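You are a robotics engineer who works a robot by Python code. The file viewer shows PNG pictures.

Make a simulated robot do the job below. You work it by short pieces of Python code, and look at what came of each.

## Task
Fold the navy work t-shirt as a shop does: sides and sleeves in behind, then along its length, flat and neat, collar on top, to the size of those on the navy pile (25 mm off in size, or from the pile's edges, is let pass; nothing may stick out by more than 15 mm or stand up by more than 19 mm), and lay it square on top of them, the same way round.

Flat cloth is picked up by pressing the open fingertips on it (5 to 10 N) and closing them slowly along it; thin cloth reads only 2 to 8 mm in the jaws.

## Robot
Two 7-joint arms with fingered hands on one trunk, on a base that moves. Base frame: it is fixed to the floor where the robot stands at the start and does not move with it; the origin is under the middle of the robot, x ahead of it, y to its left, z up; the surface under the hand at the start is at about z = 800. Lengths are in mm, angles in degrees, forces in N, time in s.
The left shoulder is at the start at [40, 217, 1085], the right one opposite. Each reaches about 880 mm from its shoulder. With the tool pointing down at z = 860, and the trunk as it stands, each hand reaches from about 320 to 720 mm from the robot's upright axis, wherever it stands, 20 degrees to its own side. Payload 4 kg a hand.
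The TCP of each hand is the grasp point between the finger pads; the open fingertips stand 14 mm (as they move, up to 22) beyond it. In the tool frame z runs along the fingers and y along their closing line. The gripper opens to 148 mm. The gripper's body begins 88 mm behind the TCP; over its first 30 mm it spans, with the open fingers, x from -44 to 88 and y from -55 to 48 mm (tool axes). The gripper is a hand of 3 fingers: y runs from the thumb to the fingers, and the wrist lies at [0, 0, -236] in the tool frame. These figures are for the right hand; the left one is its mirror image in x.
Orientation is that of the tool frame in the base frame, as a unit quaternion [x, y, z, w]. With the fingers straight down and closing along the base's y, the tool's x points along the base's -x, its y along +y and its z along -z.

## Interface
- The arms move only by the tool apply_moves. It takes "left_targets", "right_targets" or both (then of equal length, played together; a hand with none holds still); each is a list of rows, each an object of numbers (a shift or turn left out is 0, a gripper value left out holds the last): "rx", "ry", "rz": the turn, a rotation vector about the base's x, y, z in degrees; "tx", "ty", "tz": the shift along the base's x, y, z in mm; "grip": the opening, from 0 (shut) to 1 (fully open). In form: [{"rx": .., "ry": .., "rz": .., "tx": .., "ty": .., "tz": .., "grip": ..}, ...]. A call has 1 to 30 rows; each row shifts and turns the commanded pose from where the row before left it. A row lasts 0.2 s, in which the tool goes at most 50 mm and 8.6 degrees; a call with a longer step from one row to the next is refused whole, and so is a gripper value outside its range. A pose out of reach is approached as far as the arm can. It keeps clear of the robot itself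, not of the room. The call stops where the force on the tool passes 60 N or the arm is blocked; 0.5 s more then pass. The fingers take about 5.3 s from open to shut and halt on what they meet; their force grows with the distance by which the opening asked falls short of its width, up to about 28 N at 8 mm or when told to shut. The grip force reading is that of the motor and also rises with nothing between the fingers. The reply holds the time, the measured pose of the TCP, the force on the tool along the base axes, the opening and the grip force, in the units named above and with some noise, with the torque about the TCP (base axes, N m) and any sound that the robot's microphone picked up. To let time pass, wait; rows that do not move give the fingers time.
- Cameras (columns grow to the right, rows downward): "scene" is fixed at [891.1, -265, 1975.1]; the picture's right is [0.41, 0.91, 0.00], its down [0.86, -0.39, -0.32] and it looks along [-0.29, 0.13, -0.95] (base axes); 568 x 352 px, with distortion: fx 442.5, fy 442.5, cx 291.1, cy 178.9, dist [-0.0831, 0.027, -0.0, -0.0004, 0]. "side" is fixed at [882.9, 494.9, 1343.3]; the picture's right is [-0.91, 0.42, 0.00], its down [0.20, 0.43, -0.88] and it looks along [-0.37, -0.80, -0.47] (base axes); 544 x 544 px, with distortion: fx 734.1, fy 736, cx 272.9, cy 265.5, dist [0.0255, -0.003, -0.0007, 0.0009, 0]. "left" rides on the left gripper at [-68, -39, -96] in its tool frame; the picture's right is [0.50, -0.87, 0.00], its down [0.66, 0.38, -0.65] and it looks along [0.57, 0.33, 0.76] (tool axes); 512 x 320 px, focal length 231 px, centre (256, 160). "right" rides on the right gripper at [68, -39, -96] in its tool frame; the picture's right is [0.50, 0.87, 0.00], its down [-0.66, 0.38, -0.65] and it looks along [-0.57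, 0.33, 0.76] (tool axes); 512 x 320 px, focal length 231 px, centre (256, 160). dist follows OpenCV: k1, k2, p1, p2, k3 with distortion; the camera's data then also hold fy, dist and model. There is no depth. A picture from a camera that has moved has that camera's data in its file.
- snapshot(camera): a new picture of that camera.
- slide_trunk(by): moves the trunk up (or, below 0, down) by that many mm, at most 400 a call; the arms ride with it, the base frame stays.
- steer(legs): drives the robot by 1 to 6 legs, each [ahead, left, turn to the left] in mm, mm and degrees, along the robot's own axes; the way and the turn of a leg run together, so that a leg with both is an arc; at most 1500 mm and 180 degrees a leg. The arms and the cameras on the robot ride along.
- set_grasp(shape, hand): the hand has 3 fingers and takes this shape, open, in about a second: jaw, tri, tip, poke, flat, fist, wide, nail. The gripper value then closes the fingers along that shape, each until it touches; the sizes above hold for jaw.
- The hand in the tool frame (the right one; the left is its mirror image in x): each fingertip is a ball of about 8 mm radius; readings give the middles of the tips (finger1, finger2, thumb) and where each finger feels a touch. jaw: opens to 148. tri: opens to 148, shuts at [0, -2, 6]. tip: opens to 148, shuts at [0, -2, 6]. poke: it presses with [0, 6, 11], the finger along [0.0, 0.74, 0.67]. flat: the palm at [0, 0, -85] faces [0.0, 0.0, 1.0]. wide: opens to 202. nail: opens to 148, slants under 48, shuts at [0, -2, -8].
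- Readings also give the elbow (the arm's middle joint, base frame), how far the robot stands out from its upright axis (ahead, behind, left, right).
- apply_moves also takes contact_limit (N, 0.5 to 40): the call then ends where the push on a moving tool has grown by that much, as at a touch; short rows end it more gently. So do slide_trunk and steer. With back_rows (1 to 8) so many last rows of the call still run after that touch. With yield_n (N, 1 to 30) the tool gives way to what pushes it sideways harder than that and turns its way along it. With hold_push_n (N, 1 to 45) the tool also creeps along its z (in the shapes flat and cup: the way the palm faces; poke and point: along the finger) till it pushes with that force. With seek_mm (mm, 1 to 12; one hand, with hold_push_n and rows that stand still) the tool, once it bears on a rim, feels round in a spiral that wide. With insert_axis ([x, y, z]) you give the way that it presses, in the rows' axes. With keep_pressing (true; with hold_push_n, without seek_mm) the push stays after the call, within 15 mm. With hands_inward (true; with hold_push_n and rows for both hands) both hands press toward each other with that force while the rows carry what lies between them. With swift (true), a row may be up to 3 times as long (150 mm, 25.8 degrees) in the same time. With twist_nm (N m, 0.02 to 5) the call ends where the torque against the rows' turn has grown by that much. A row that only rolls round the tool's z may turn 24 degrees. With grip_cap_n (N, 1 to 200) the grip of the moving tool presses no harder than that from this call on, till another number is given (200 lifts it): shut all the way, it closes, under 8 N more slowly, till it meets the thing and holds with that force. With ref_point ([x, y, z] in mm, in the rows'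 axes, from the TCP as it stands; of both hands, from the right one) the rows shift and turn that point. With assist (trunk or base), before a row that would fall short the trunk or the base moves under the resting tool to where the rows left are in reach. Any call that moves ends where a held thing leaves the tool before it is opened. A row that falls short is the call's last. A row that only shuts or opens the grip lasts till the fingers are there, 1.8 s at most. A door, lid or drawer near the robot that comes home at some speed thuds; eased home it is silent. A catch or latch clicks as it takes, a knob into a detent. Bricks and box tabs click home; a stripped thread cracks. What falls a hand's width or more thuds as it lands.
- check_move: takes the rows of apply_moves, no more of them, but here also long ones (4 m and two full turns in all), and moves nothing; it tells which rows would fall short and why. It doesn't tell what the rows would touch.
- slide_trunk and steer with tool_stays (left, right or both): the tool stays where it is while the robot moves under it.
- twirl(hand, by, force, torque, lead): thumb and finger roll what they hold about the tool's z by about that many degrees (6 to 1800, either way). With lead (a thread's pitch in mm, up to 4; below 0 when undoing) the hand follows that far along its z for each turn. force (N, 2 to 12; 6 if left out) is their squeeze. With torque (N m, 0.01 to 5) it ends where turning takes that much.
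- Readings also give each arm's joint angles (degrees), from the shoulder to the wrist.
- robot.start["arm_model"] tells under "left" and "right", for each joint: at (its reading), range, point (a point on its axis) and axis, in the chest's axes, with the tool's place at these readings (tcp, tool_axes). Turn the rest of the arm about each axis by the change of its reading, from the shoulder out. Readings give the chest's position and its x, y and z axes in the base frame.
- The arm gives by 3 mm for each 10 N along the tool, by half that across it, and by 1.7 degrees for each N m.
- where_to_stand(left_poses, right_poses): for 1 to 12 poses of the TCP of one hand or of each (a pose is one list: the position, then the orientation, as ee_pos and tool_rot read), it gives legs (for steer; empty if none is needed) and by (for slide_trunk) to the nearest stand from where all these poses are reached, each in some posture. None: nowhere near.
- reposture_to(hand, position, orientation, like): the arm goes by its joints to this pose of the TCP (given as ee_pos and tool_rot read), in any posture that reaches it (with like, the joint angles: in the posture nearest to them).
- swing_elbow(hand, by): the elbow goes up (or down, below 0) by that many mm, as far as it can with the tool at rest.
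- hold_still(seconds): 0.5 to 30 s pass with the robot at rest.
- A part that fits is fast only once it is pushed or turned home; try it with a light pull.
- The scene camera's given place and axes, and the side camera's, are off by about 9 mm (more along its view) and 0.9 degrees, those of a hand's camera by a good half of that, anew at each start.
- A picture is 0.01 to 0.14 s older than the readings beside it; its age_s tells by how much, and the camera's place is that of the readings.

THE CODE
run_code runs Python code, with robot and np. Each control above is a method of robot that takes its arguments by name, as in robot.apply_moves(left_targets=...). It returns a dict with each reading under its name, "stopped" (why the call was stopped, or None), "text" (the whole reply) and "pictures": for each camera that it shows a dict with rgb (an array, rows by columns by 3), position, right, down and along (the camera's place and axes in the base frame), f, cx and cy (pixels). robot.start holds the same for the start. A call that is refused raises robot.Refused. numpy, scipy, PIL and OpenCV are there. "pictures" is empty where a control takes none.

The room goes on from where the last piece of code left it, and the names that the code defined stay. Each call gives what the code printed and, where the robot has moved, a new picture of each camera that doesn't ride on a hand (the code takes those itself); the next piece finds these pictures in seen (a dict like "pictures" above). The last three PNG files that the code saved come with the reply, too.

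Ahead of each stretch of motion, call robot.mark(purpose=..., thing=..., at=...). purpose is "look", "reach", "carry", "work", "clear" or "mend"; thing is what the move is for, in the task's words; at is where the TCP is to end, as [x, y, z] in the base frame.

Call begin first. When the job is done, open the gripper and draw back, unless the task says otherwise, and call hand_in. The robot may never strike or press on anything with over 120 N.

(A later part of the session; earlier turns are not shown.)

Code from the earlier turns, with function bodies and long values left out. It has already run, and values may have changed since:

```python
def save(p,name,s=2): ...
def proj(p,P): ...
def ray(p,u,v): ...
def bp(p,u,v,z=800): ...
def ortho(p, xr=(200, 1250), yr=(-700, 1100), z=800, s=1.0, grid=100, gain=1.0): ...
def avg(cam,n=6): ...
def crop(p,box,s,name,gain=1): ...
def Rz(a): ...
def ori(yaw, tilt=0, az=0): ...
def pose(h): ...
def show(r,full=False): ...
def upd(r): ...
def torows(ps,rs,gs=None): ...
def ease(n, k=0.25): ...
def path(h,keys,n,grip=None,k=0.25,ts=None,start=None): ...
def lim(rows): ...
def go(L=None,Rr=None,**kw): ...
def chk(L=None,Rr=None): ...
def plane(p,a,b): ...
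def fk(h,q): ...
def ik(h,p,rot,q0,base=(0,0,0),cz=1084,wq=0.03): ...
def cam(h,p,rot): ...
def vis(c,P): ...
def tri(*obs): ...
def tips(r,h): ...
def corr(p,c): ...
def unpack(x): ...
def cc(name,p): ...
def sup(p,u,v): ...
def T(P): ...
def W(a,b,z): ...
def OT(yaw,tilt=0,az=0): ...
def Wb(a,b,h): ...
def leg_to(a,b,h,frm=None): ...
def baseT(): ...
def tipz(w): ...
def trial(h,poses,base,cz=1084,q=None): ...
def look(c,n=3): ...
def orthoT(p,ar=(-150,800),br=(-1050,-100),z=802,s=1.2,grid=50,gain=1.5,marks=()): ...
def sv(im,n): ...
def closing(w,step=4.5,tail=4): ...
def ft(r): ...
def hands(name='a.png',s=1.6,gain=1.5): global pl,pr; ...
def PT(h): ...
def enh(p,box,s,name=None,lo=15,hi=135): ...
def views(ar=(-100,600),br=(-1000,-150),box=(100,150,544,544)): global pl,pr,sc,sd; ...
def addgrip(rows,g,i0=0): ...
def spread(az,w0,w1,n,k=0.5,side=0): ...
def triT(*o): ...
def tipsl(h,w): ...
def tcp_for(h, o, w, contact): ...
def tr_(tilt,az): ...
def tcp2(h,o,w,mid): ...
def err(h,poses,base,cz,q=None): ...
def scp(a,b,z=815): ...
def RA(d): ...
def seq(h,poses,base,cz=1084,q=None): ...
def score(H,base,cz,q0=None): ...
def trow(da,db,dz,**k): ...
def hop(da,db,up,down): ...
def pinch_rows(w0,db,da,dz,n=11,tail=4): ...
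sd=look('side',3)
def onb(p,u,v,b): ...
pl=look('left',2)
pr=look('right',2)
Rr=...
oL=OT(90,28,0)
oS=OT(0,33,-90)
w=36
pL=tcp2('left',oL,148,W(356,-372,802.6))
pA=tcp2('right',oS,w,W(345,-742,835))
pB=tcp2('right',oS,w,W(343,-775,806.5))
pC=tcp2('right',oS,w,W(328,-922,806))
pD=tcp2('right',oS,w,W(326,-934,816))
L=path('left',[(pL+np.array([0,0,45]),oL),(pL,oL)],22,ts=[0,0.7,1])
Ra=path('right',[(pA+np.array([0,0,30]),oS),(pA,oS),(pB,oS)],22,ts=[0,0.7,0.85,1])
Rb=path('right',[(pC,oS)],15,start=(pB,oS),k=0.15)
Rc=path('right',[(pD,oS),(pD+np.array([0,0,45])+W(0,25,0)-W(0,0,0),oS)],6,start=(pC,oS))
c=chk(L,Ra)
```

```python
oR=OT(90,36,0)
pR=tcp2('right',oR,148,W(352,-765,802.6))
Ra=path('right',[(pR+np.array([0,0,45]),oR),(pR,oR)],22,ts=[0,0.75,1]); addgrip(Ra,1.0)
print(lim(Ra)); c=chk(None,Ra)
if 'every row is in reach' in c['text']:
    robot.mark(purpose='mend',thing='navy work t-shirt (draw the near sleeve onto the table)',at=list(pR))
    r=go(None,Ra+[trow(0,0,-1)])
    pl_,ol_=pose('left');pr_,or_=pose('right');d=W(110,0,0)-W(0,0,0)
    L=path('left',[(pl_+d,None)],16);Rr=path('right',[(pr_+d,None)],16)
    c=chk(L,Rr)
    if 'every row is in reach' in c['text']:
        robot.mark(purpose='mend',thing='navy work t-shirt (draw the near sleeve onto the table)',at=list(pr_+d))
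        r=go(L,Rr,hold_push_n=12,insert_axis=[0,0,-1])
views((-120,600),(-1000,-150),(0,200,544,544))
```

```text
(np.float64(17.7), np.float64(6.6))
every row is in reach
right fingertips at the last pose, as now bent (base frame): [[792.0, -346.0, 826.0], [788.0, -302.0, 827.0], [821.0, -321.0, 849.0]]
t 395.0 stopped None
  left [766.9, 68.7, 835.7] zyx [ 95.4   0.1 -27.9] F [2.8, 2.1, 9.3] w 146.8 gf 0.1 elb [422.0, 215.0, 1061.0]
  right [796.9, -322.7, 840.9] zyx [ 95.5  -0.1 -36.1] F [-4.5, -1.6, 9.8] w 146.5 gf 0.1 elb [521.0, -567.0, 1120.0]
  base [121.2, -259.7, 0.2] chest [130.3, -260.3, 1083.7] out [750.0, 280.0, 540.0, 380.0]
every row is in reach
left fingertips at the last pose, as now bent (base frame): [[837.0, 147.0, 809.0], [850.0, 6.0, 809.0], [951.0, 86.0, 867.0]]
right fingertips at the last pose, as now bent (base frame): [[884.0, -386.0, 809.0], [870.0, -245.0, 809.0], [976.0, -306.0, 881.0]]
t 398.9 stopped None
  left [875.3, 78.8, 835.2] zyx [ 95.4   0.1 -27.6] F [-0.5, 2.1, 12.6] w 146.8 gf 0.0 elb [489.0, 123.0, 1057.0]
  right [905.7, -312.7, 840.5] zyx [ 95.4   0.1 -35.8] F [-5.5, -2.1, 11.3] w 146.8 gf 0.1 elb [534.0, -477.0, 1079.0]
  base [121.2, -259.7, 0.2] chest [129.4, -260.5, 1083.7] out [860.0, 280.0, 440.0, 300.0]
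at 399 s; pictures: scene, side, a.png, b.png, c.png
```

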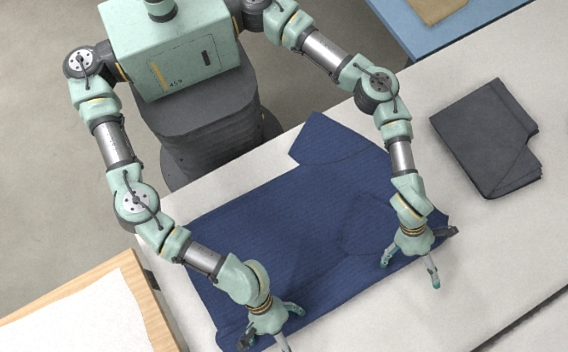

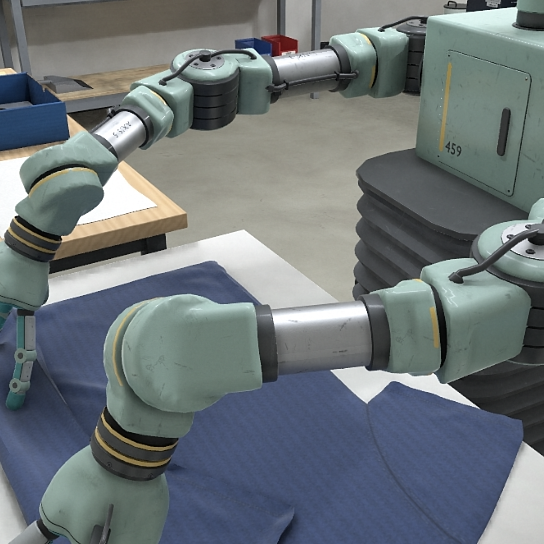

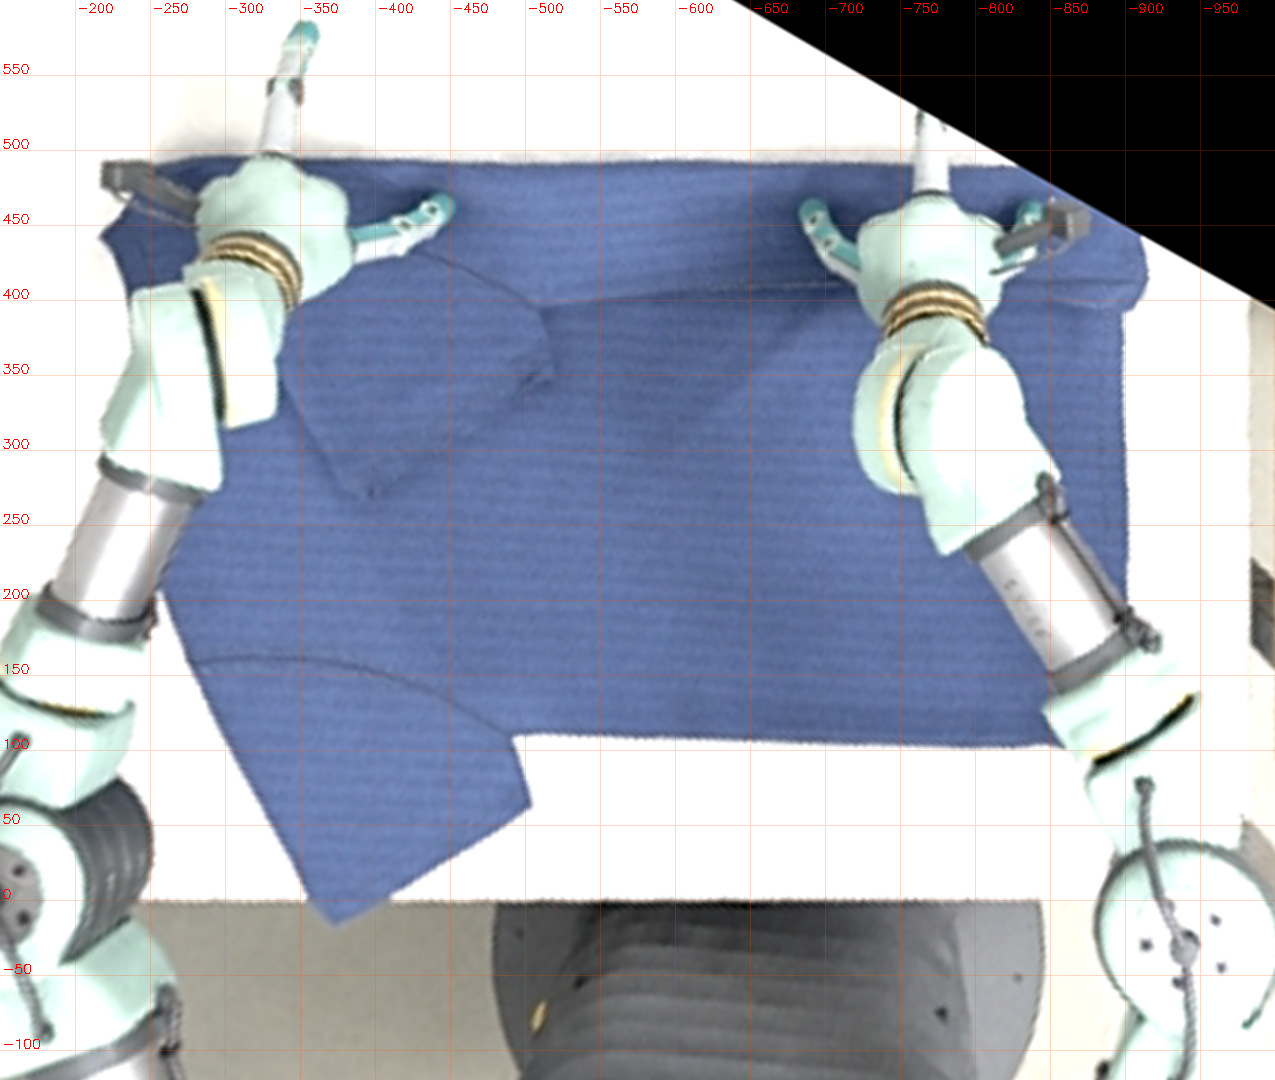

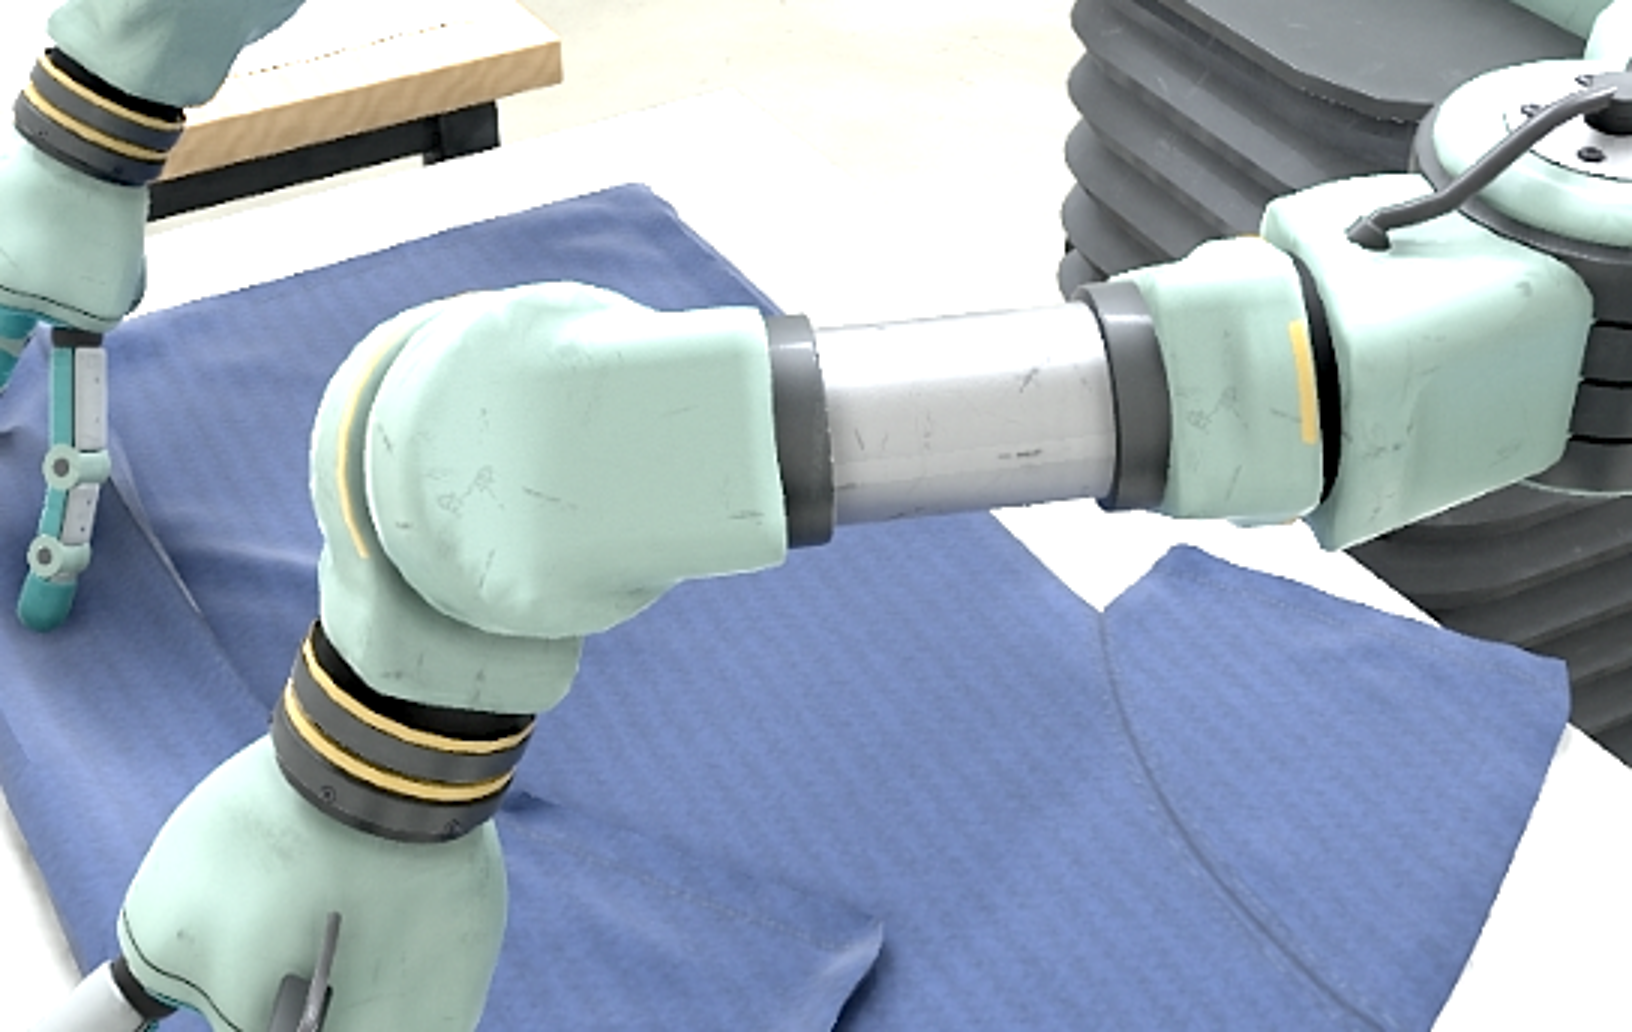

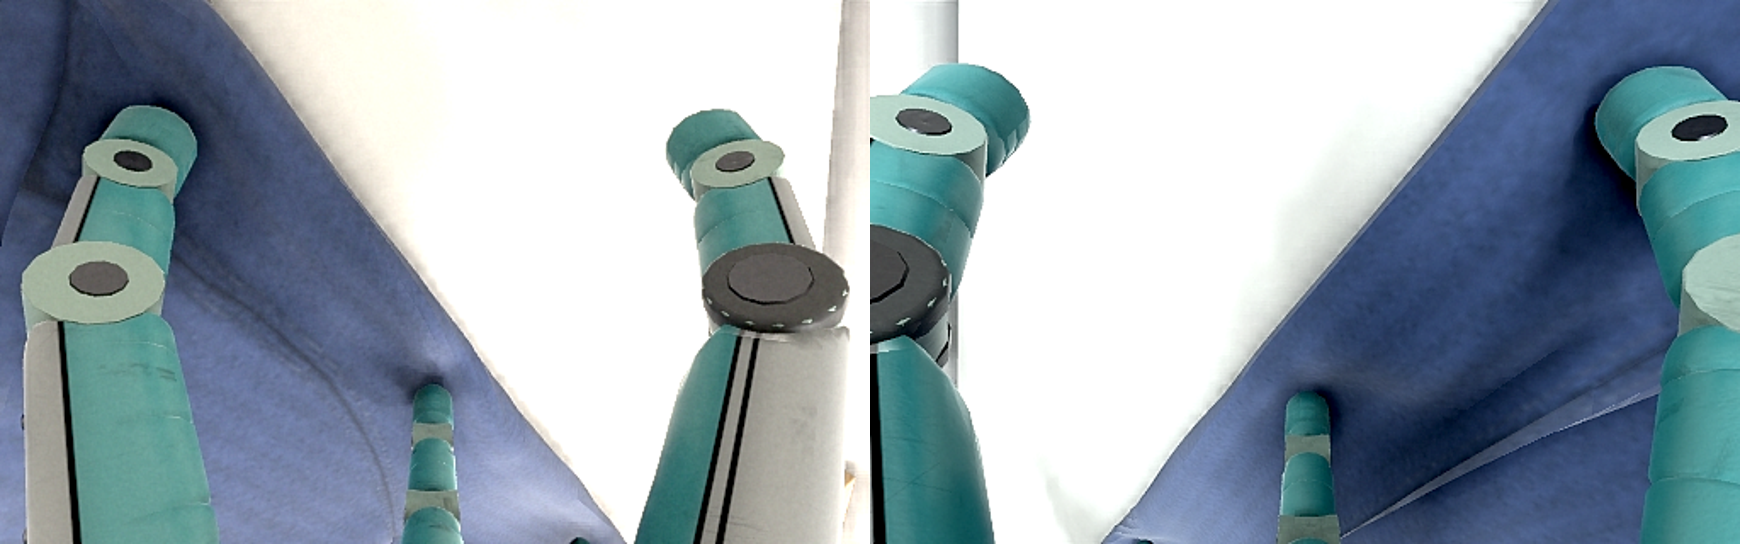

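```python
robot.mark(purpose='reach',thing='navy work t-shirt (near cuff and near hem corner)',at=list(W(26,-376,850)))
oL=OT(90,10,0); oR=OT(90,15,0)
pl_,_=pose('left');pr_,_=pose('right')
L=path('left',[(pl_+np.array([0,0,35]),None),(W(330,-372,900),OT(90,20,0)),(W(140,-374,885),oL)],24,ts=[0,0.17,0.55,1]); addgrip(L,40/148,3)
Rr=path('right',[(pr_+np.array([0,0,35]),None),(W(340,-820,900),OT(90,25,0)),(W(175,-872,885),oR)],24,ts=[0,0.17,0.55,1]); addgrip(Rr,40/148,3)
print(lim(L),lim(Rr)); c=chk(L,Rr)
if 'every row is in reach' in c['text']:
    go(L,Rr)
    r=upd(robot.steer(legs=[leg_to(-328,-665,0)])); print(baseT(),PT('left'),PT('right'))
    pL=tcp2('left',oL,40,W(13,-378,832)); pR=tcp2('right',oR,40,W(111,-868,835))
    L=path('left',[(pL,oL)],9);Rr=path('right',[(pR,oR)],9)
    print(lim(L),lim(Rr)); c=chk(L,Rr)
    if 'every row is in reach' in c['text']: go(L,Rr)
views((-120,600),(-1000,-150),(0,200,544,544))
q=dict(pl);q['rgb']=(np.clip((pl['rgb']-15.)/150,0,1)**0.8*255).astype(np.uint8)
A=orthoT(q,(-40,120),(-460,-300),z=802,s=4,grid=20,gain=1)
q=dict(pr);q['rgb']=(np.clip((pr['rgb']-15.)/170,0,1)**0.8*255).astype(np.uint8)
B=orthoT(q,(50,210),(-950,-790),z=803,s=4,grid=20,gain=1)
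sv(np.hstack([np.array(A),np.array(B)]),'b.png')
```

```text
(np.float64(30.1), np.float64(1.1)) (np.float64(28.6), np.float64(1.4))
every row is in reach
left fingertips at the last pose, as now bent (base frame): [[474.0, 110.0, 869.0], [488.0, -31.0, 869.0], [602.0, 51.0, 891.0]]
right fingertips at the last pose, as now bent (base frame): [[572.0, -524.0, 865.0], [558.0, -383.0, 865.0], [683.0, -442.0, 898.0]]
t 404.4 stopped None
  left [520.2, 42.7, 882.3] zyx [ 95.6  -0.1 -10.5] F [3.2, 1.3, 5.1] w 39.3 gf 0.1 elb [334.0, 280.0, 1101.0]
  right [602.6, -450.1, 881.7] zyx [ 95.4  -0.1 -15.5] F [-2.6, -1.4, 5.4] w 40.3 gf 0.0 elb [436.0, -710.0, 1173.0]
  base [121.2, -259.7, 0.2] chest [129.9, -260.7, 1082.5] out [530.0, 280.0, 600.0, 520.0]
[-3.196e+02 -6.632e+02  1.000e-01] [  72.41570162 -364.95689219  882.3       ] [ 152.73809346 -857.78591261  881.8       ]
(np.float64(8.0), np.float64(0.7)) (np.float64(5.8), np.float64(0.7))
every row is in reach
left fingertips at the last pose, as now bent (base frame): [[391.0, 50.0, 840.0], [395.0, 2.0, 840.0], [434.0, 30.0, 847.0]]
right fingertips at the last pose, as now bent (base frame): [[540.0, -476.0, 843.0], [536.0, -428.0, 843.0], [578.0, -448.0, 853.0]]
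t 408.8 stopped None
  left [405.7, 27.5, 848.2] zyx [ 95.6  -0.2 -10. ] F [3.3, 1.7, 4.8] w 39.3 gf 0.0 elb [232.0, 269.0, 1084.0]
  right [549.9, -451.4, 852.4] zyx [ 95.6  -0.1 -15.3] F [-2.8, -1.4, 4.4] w 40.3 gf 0.1 elb [434.0, -723.0, 1156.0]
  base [89.3, -290.1, 5.7] chest [90.2, -293.3, 1082.5] out [500.0, 280.0, 610.0, 530.0]
at 409 s; pictures: scene, side, a.png, c.png, b.png
```

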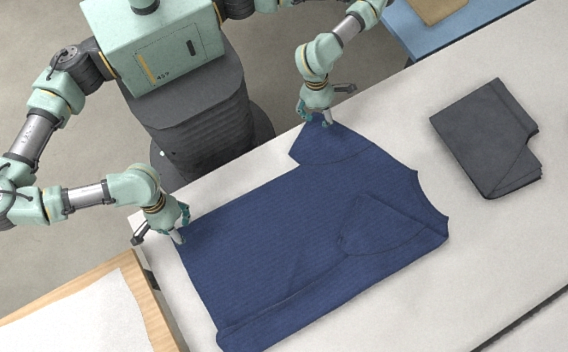

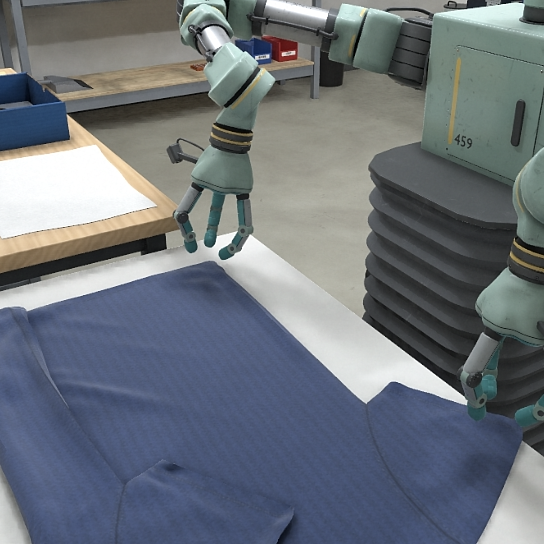

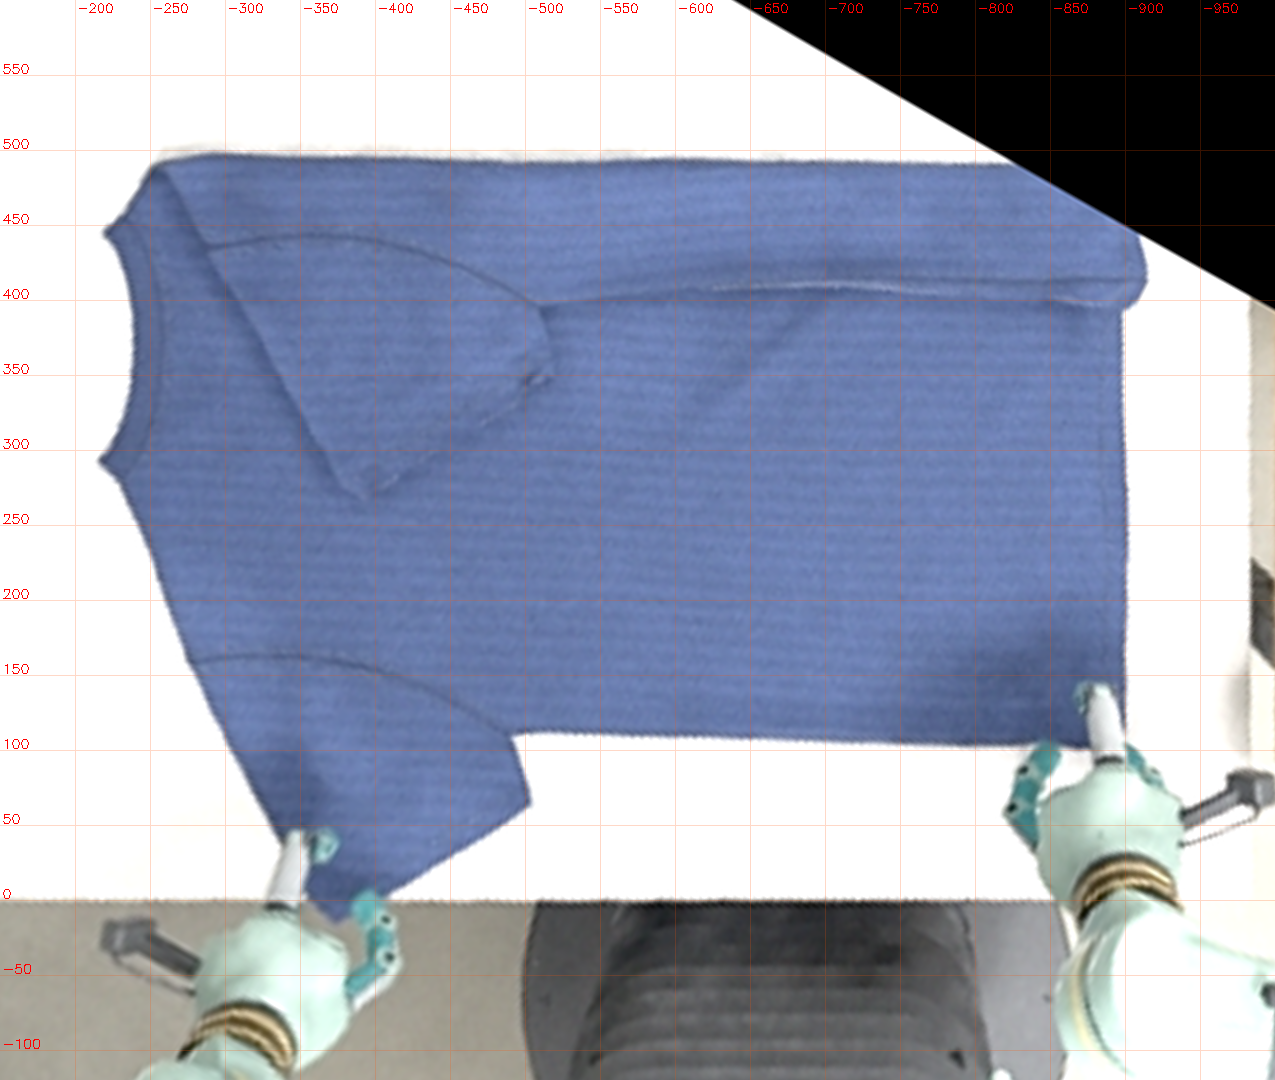

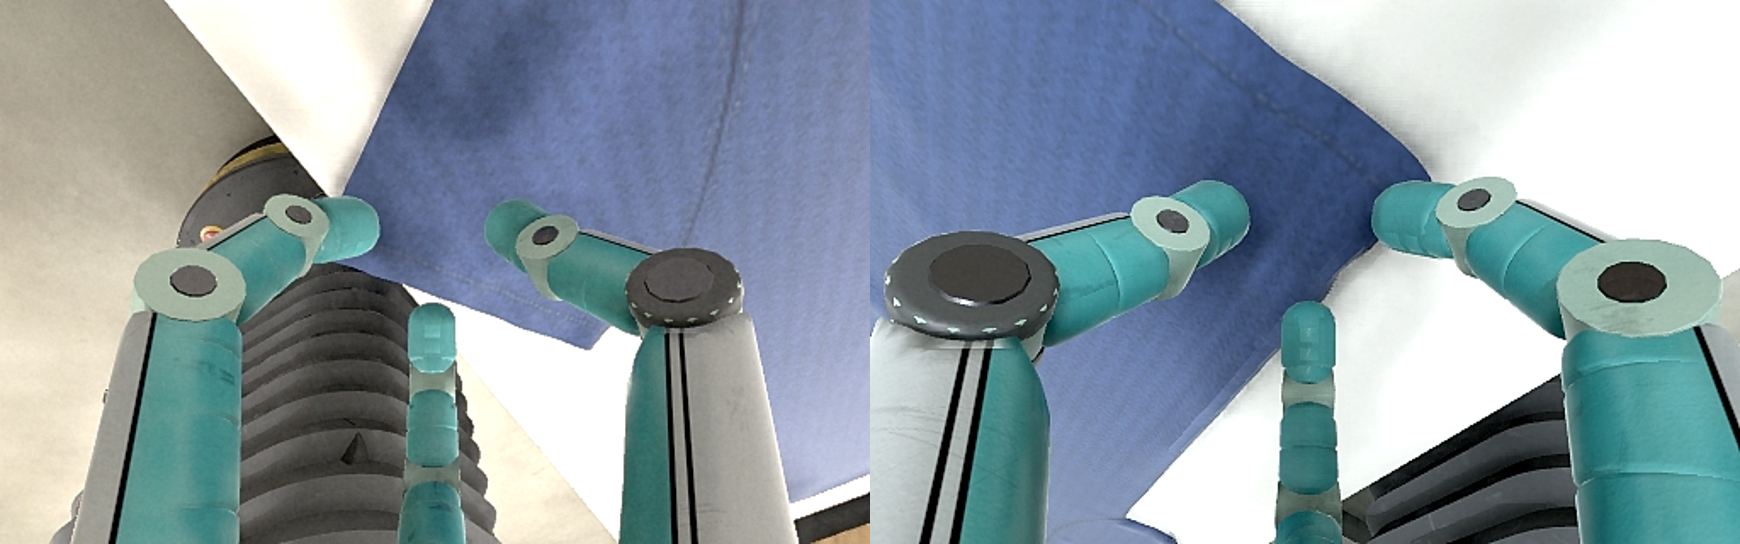

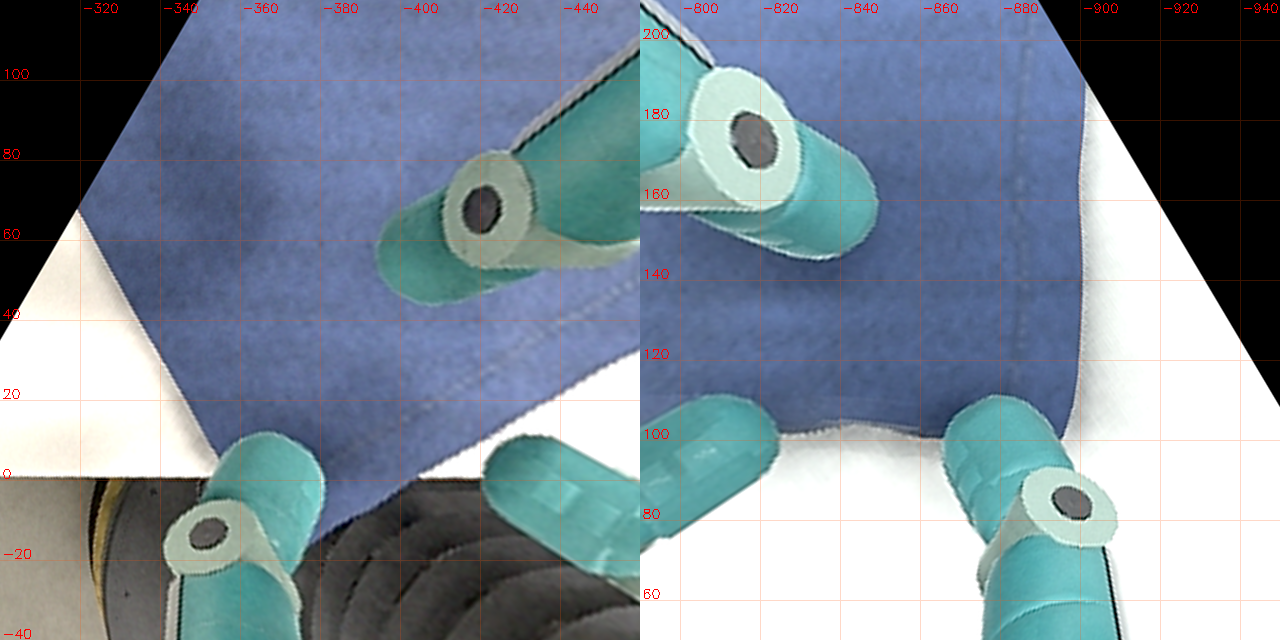

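```python
pL=tcp2('left',oL,40,W(13,-382,800.5)); pR=tcp2('right',oR,40,W(110,-863,800.5))
L=path('left',[(pL,oL)],7);Rr=path('right',[(pR,oR)],7)
robot.mark(purpose='reach',thing='navy work t-shirt (near cuff and near hem corner)',at=list(pL))
r=go(L,Rr)
for h in ('left','right'): print([T(p).round(1) for p in tips(r,h)])
r=go(pinch_rows(40,0,-6,-2,n=7),pinch_rows(40,10,-7,-2.6,n=7),hold_push_n=12,insert_axis=[0,0,-1])
robot.mark(purpose='work',thing='navy work t-shirt (near side fold)',at=list(W(70,-382,865)))
up=[trow(0,0,0,grip=0)]*2
r=go(up+[trow(3,0,6),trow(10,0,13),trow(14,0,15),trow(12,0,12),trow(5,0,5)],up+[trow(1,0,5),trow(4,0,9),trow(7,0,11),trow(6,0,8),trow(2,0,3)])
views((-120,600),(-1000,-150),(0,200,544,544))
```

```text
t 410.4 stopped None
  left [405.3, 22.7, 818.6] zyx [95.7  0.2 -9.7] F [2.6, 2.0, 7.4] w 39.6 gf 0.0 elb [236.0, 267.0, 1069.0]
  right [548.0, -446.2, 819.6] zyx [ 95.5  -0.1 -14.6] F [-2.6, -2.3, 8.6] w 40.3 gf 0.1 elb [443.0, -716.0, 1135.0]
  base [89.4, -290.1, 5.7] chest [89.9, -293.4, 1082.6] out [500.0, 280.0, 610.0, 530.0]
[array([  12.6, -358.4,  809.8]), array([  12.3, -406.7,  810.7]), array([  54.1, -382.6,  817.2])]
[array([ 111.1, -887.3,  810.4]), array([ 109.3, -838.8,  810.9]), array([ 150.2, -863. ,  820.9])]
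t 413.2 stopped None
  left [399.5, 22.0, 811.3] zyx [95.8  0.3 -9.8] F [4.4, 2.0, 11.5] w 18.8 gf 27.8 elb [233.0, 268.0, 1065.0]
  right [540.7, -437.2, 811.9] zyx [ 95.6  -0.3 -14.8] F [-2.0, -2.6, 12.4] w 20.5 gf 28.3 elb [450.0, -708.0, 1129.0]
  base [89.4, -290.1, 5.7] chest [89.5, -293.6, 1082.6] out [490.0, 280.0, 610.0, 520.0]
t 415.3 stopped None
  left [443.1, 27.0, 859.3] zyx [95.7  0.2 -9.7] F [2.9, 1.7, 4.5] w 18.2 gf 28.0 elb [252.0, 261.0, 1088.0]
  right [560.2, -435.0, 845.6] zyx [ 95.7  -0.2 -14.6] F [-3.0, -1.6, 4.7] w 19.8 gf 27.8 elb [447.0, -706.9, 1149.0]
  base [89.3, -290.1, 5.7] chest [90.4, -293.2, 1082.5] out [510.0, 280.0, 600.0, 520.0]
at 415 s; pictures: scene, side, a.png, b.png, c.png
```

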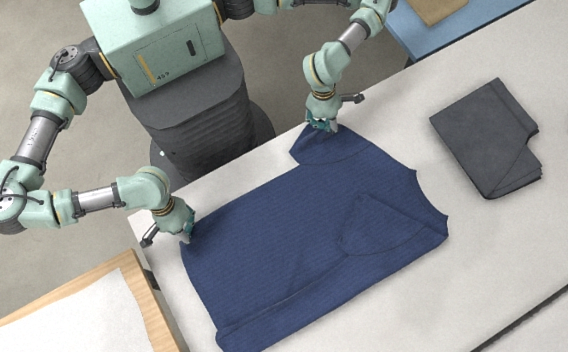

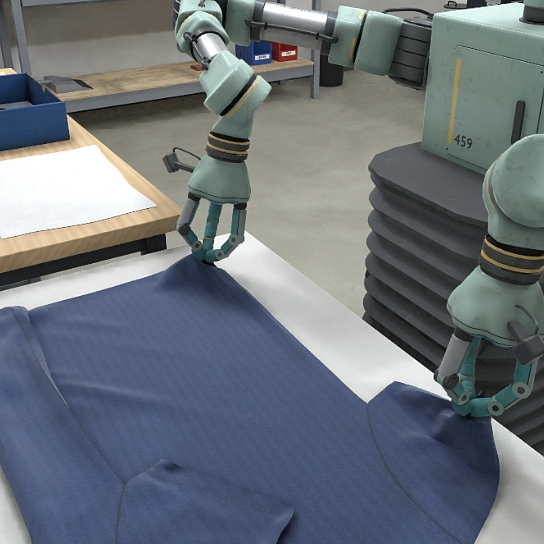

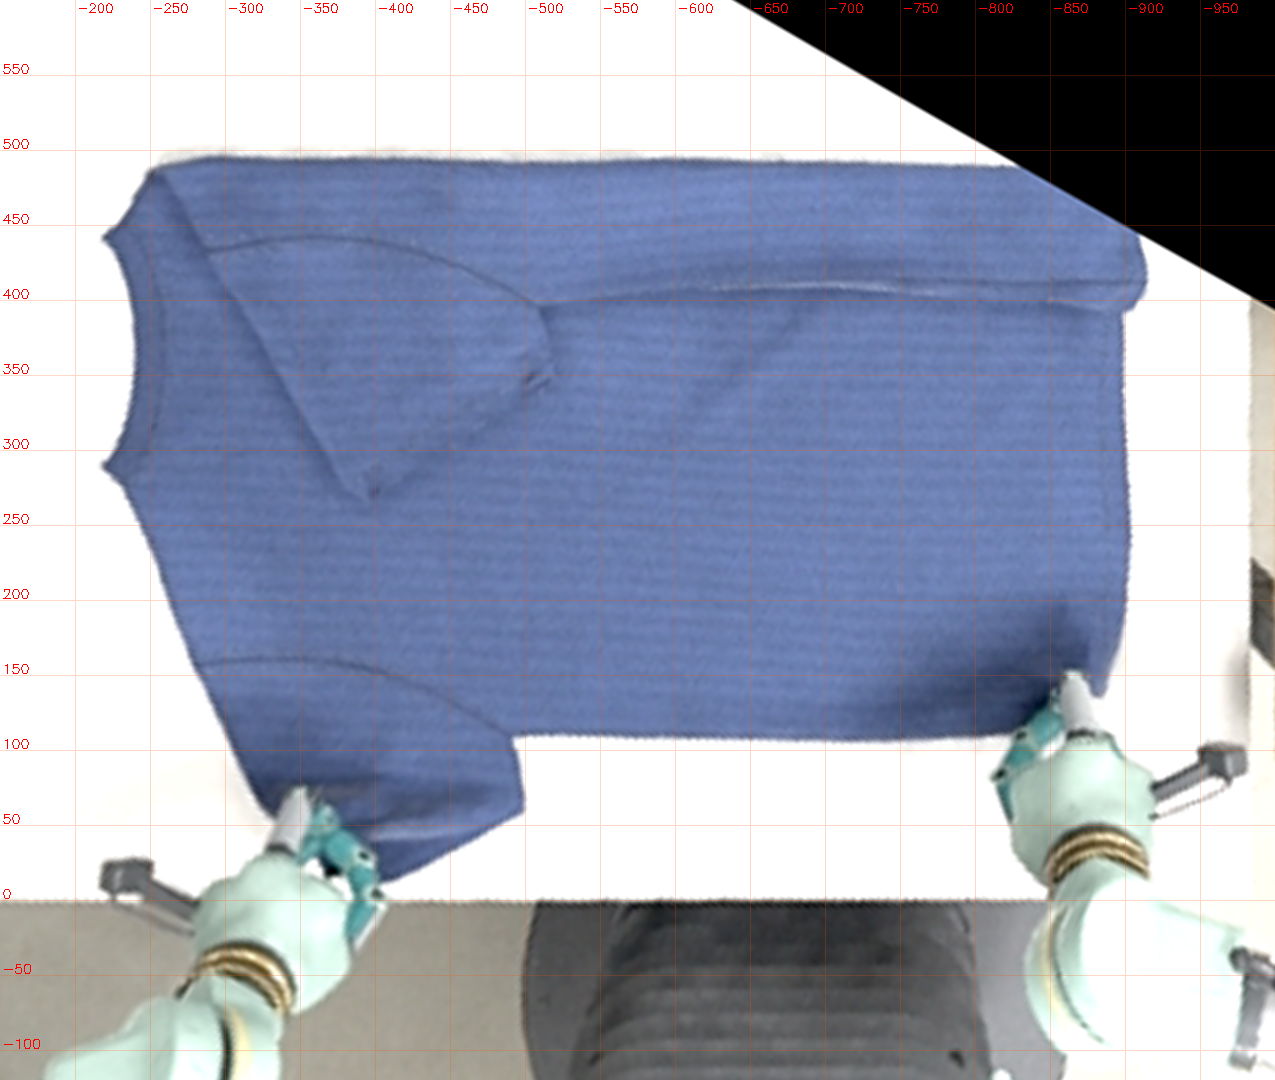

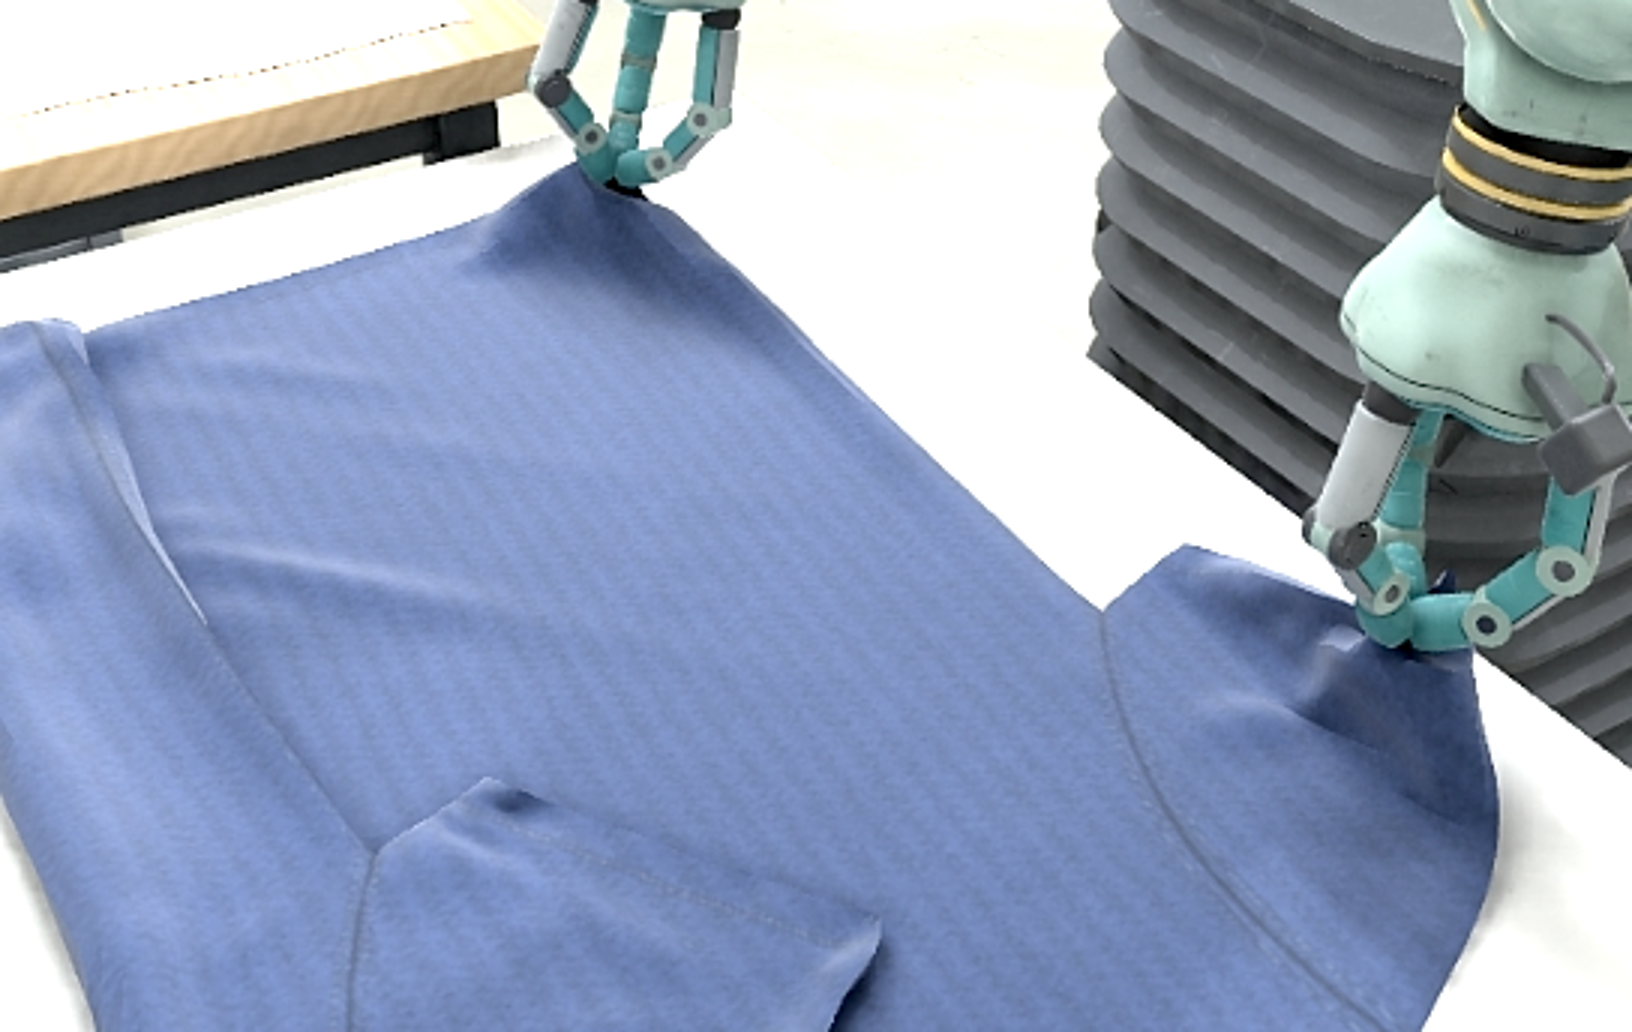

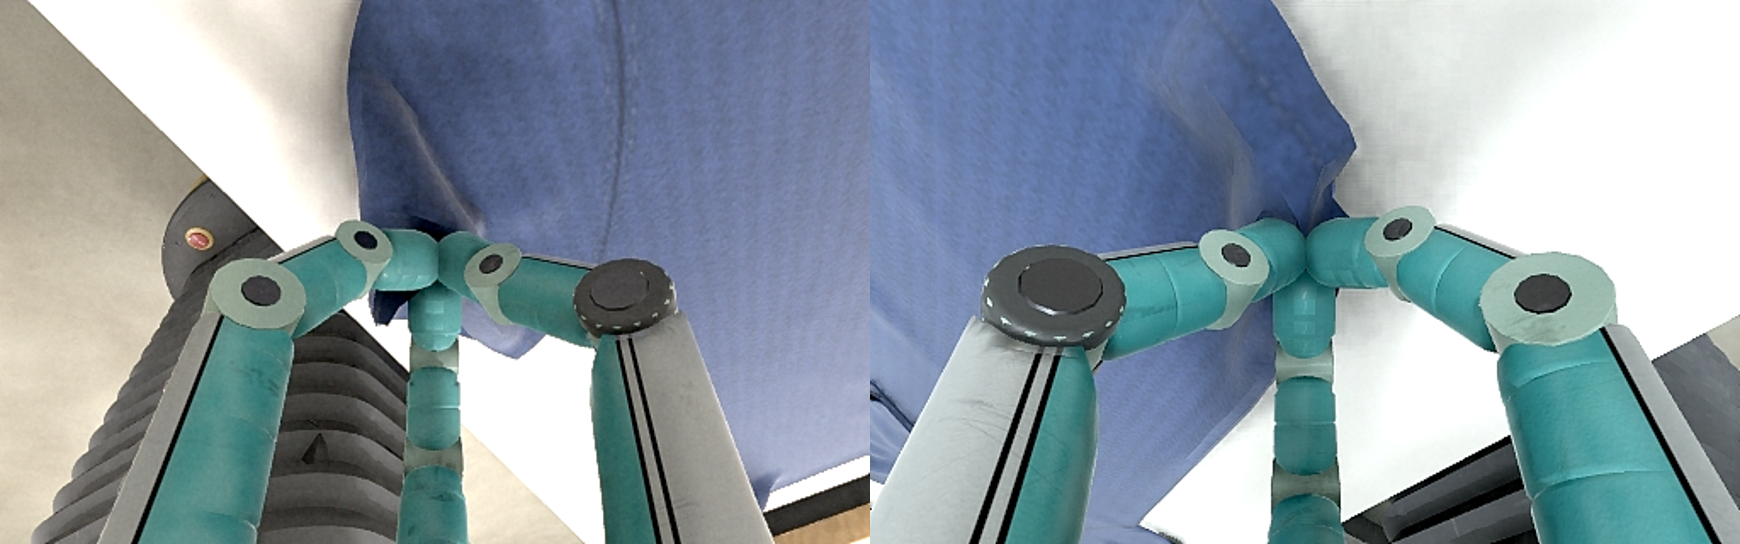

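```python
print(PT('left'),PT('right'))
L=path('left',[(W(140,-380,948),OT(90,10,0)),(W(222,-378,1022),OT(90,10,0)),(W(300,-378,945),OT(90,14,0)),(W(380,-378,855),OT(90,18,0))],30,ts=[0,0.22,0.47,0.73,1],k=0.15)
Rr=path('right',[(W(178,-856,886),OT(90,12,0)),(W(226,-858,920),OT(90,8,0)),(W(268,-859,884),OT(90,4,0)),(W(304,-859,840),OT(90,0,0))],30,ts=[0,0.22,0.47,0.73,1],k=0.15)
print(lim(L),lim(Rr)); c=chk(L,Rr)
robot.mark(purpose='work',thing='navy work t-shirt (near side fold)',at=list(W(380,-378,855)))
if 'every row is in reach' in c['text']: go(L,Rr)
views((-20,600),(-1000,-150),(0,200,544,544))
```

```text
[  63.22264001 -381.94446466  859.3       ] [ 134.90571857 -853.13226824  845.6       ]
(np.float64(20.1), np.float64(0.6)) (np.float64(10.1), np.float64(0.6))
every row is in reach
left fingertips at the last pose, as now bent (base frame): [[757.0, 69.0, 854.0], [756.0, 55.0, 853.0], [767.0, 63.0, 856.0]]
right fingertips at the last pose, as now bent (base frame): [[727.0, -432.0, 839.0], [727.0, -417.0, 839.0], [739.0, -423.0, 838.0]]
t 421.7 stopped None
  left [758.9, 61.7, 855.2] zyx [ 95.5  -0.  -18.3] F [2.3, 2.1, 5.3] w 17.5 gf 28.1 elb [410.0, 128.0, 1077.0]
  right [730.1, -424.7, 840.2] zyx [95.7  0.4 -0.2] F [-2.7, -0.8, 4.4] w 19.5 gf 27.8 elb [502.0, -588.0, 1129.0]
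  base [89.3, -290.1, 5.7] chest [92.4, -293.2, 1082.5] out [750.0, 280.0, 450.0, 410.0]
at 422 s; pictures: scene, side, a.png, b.png, c.png
```

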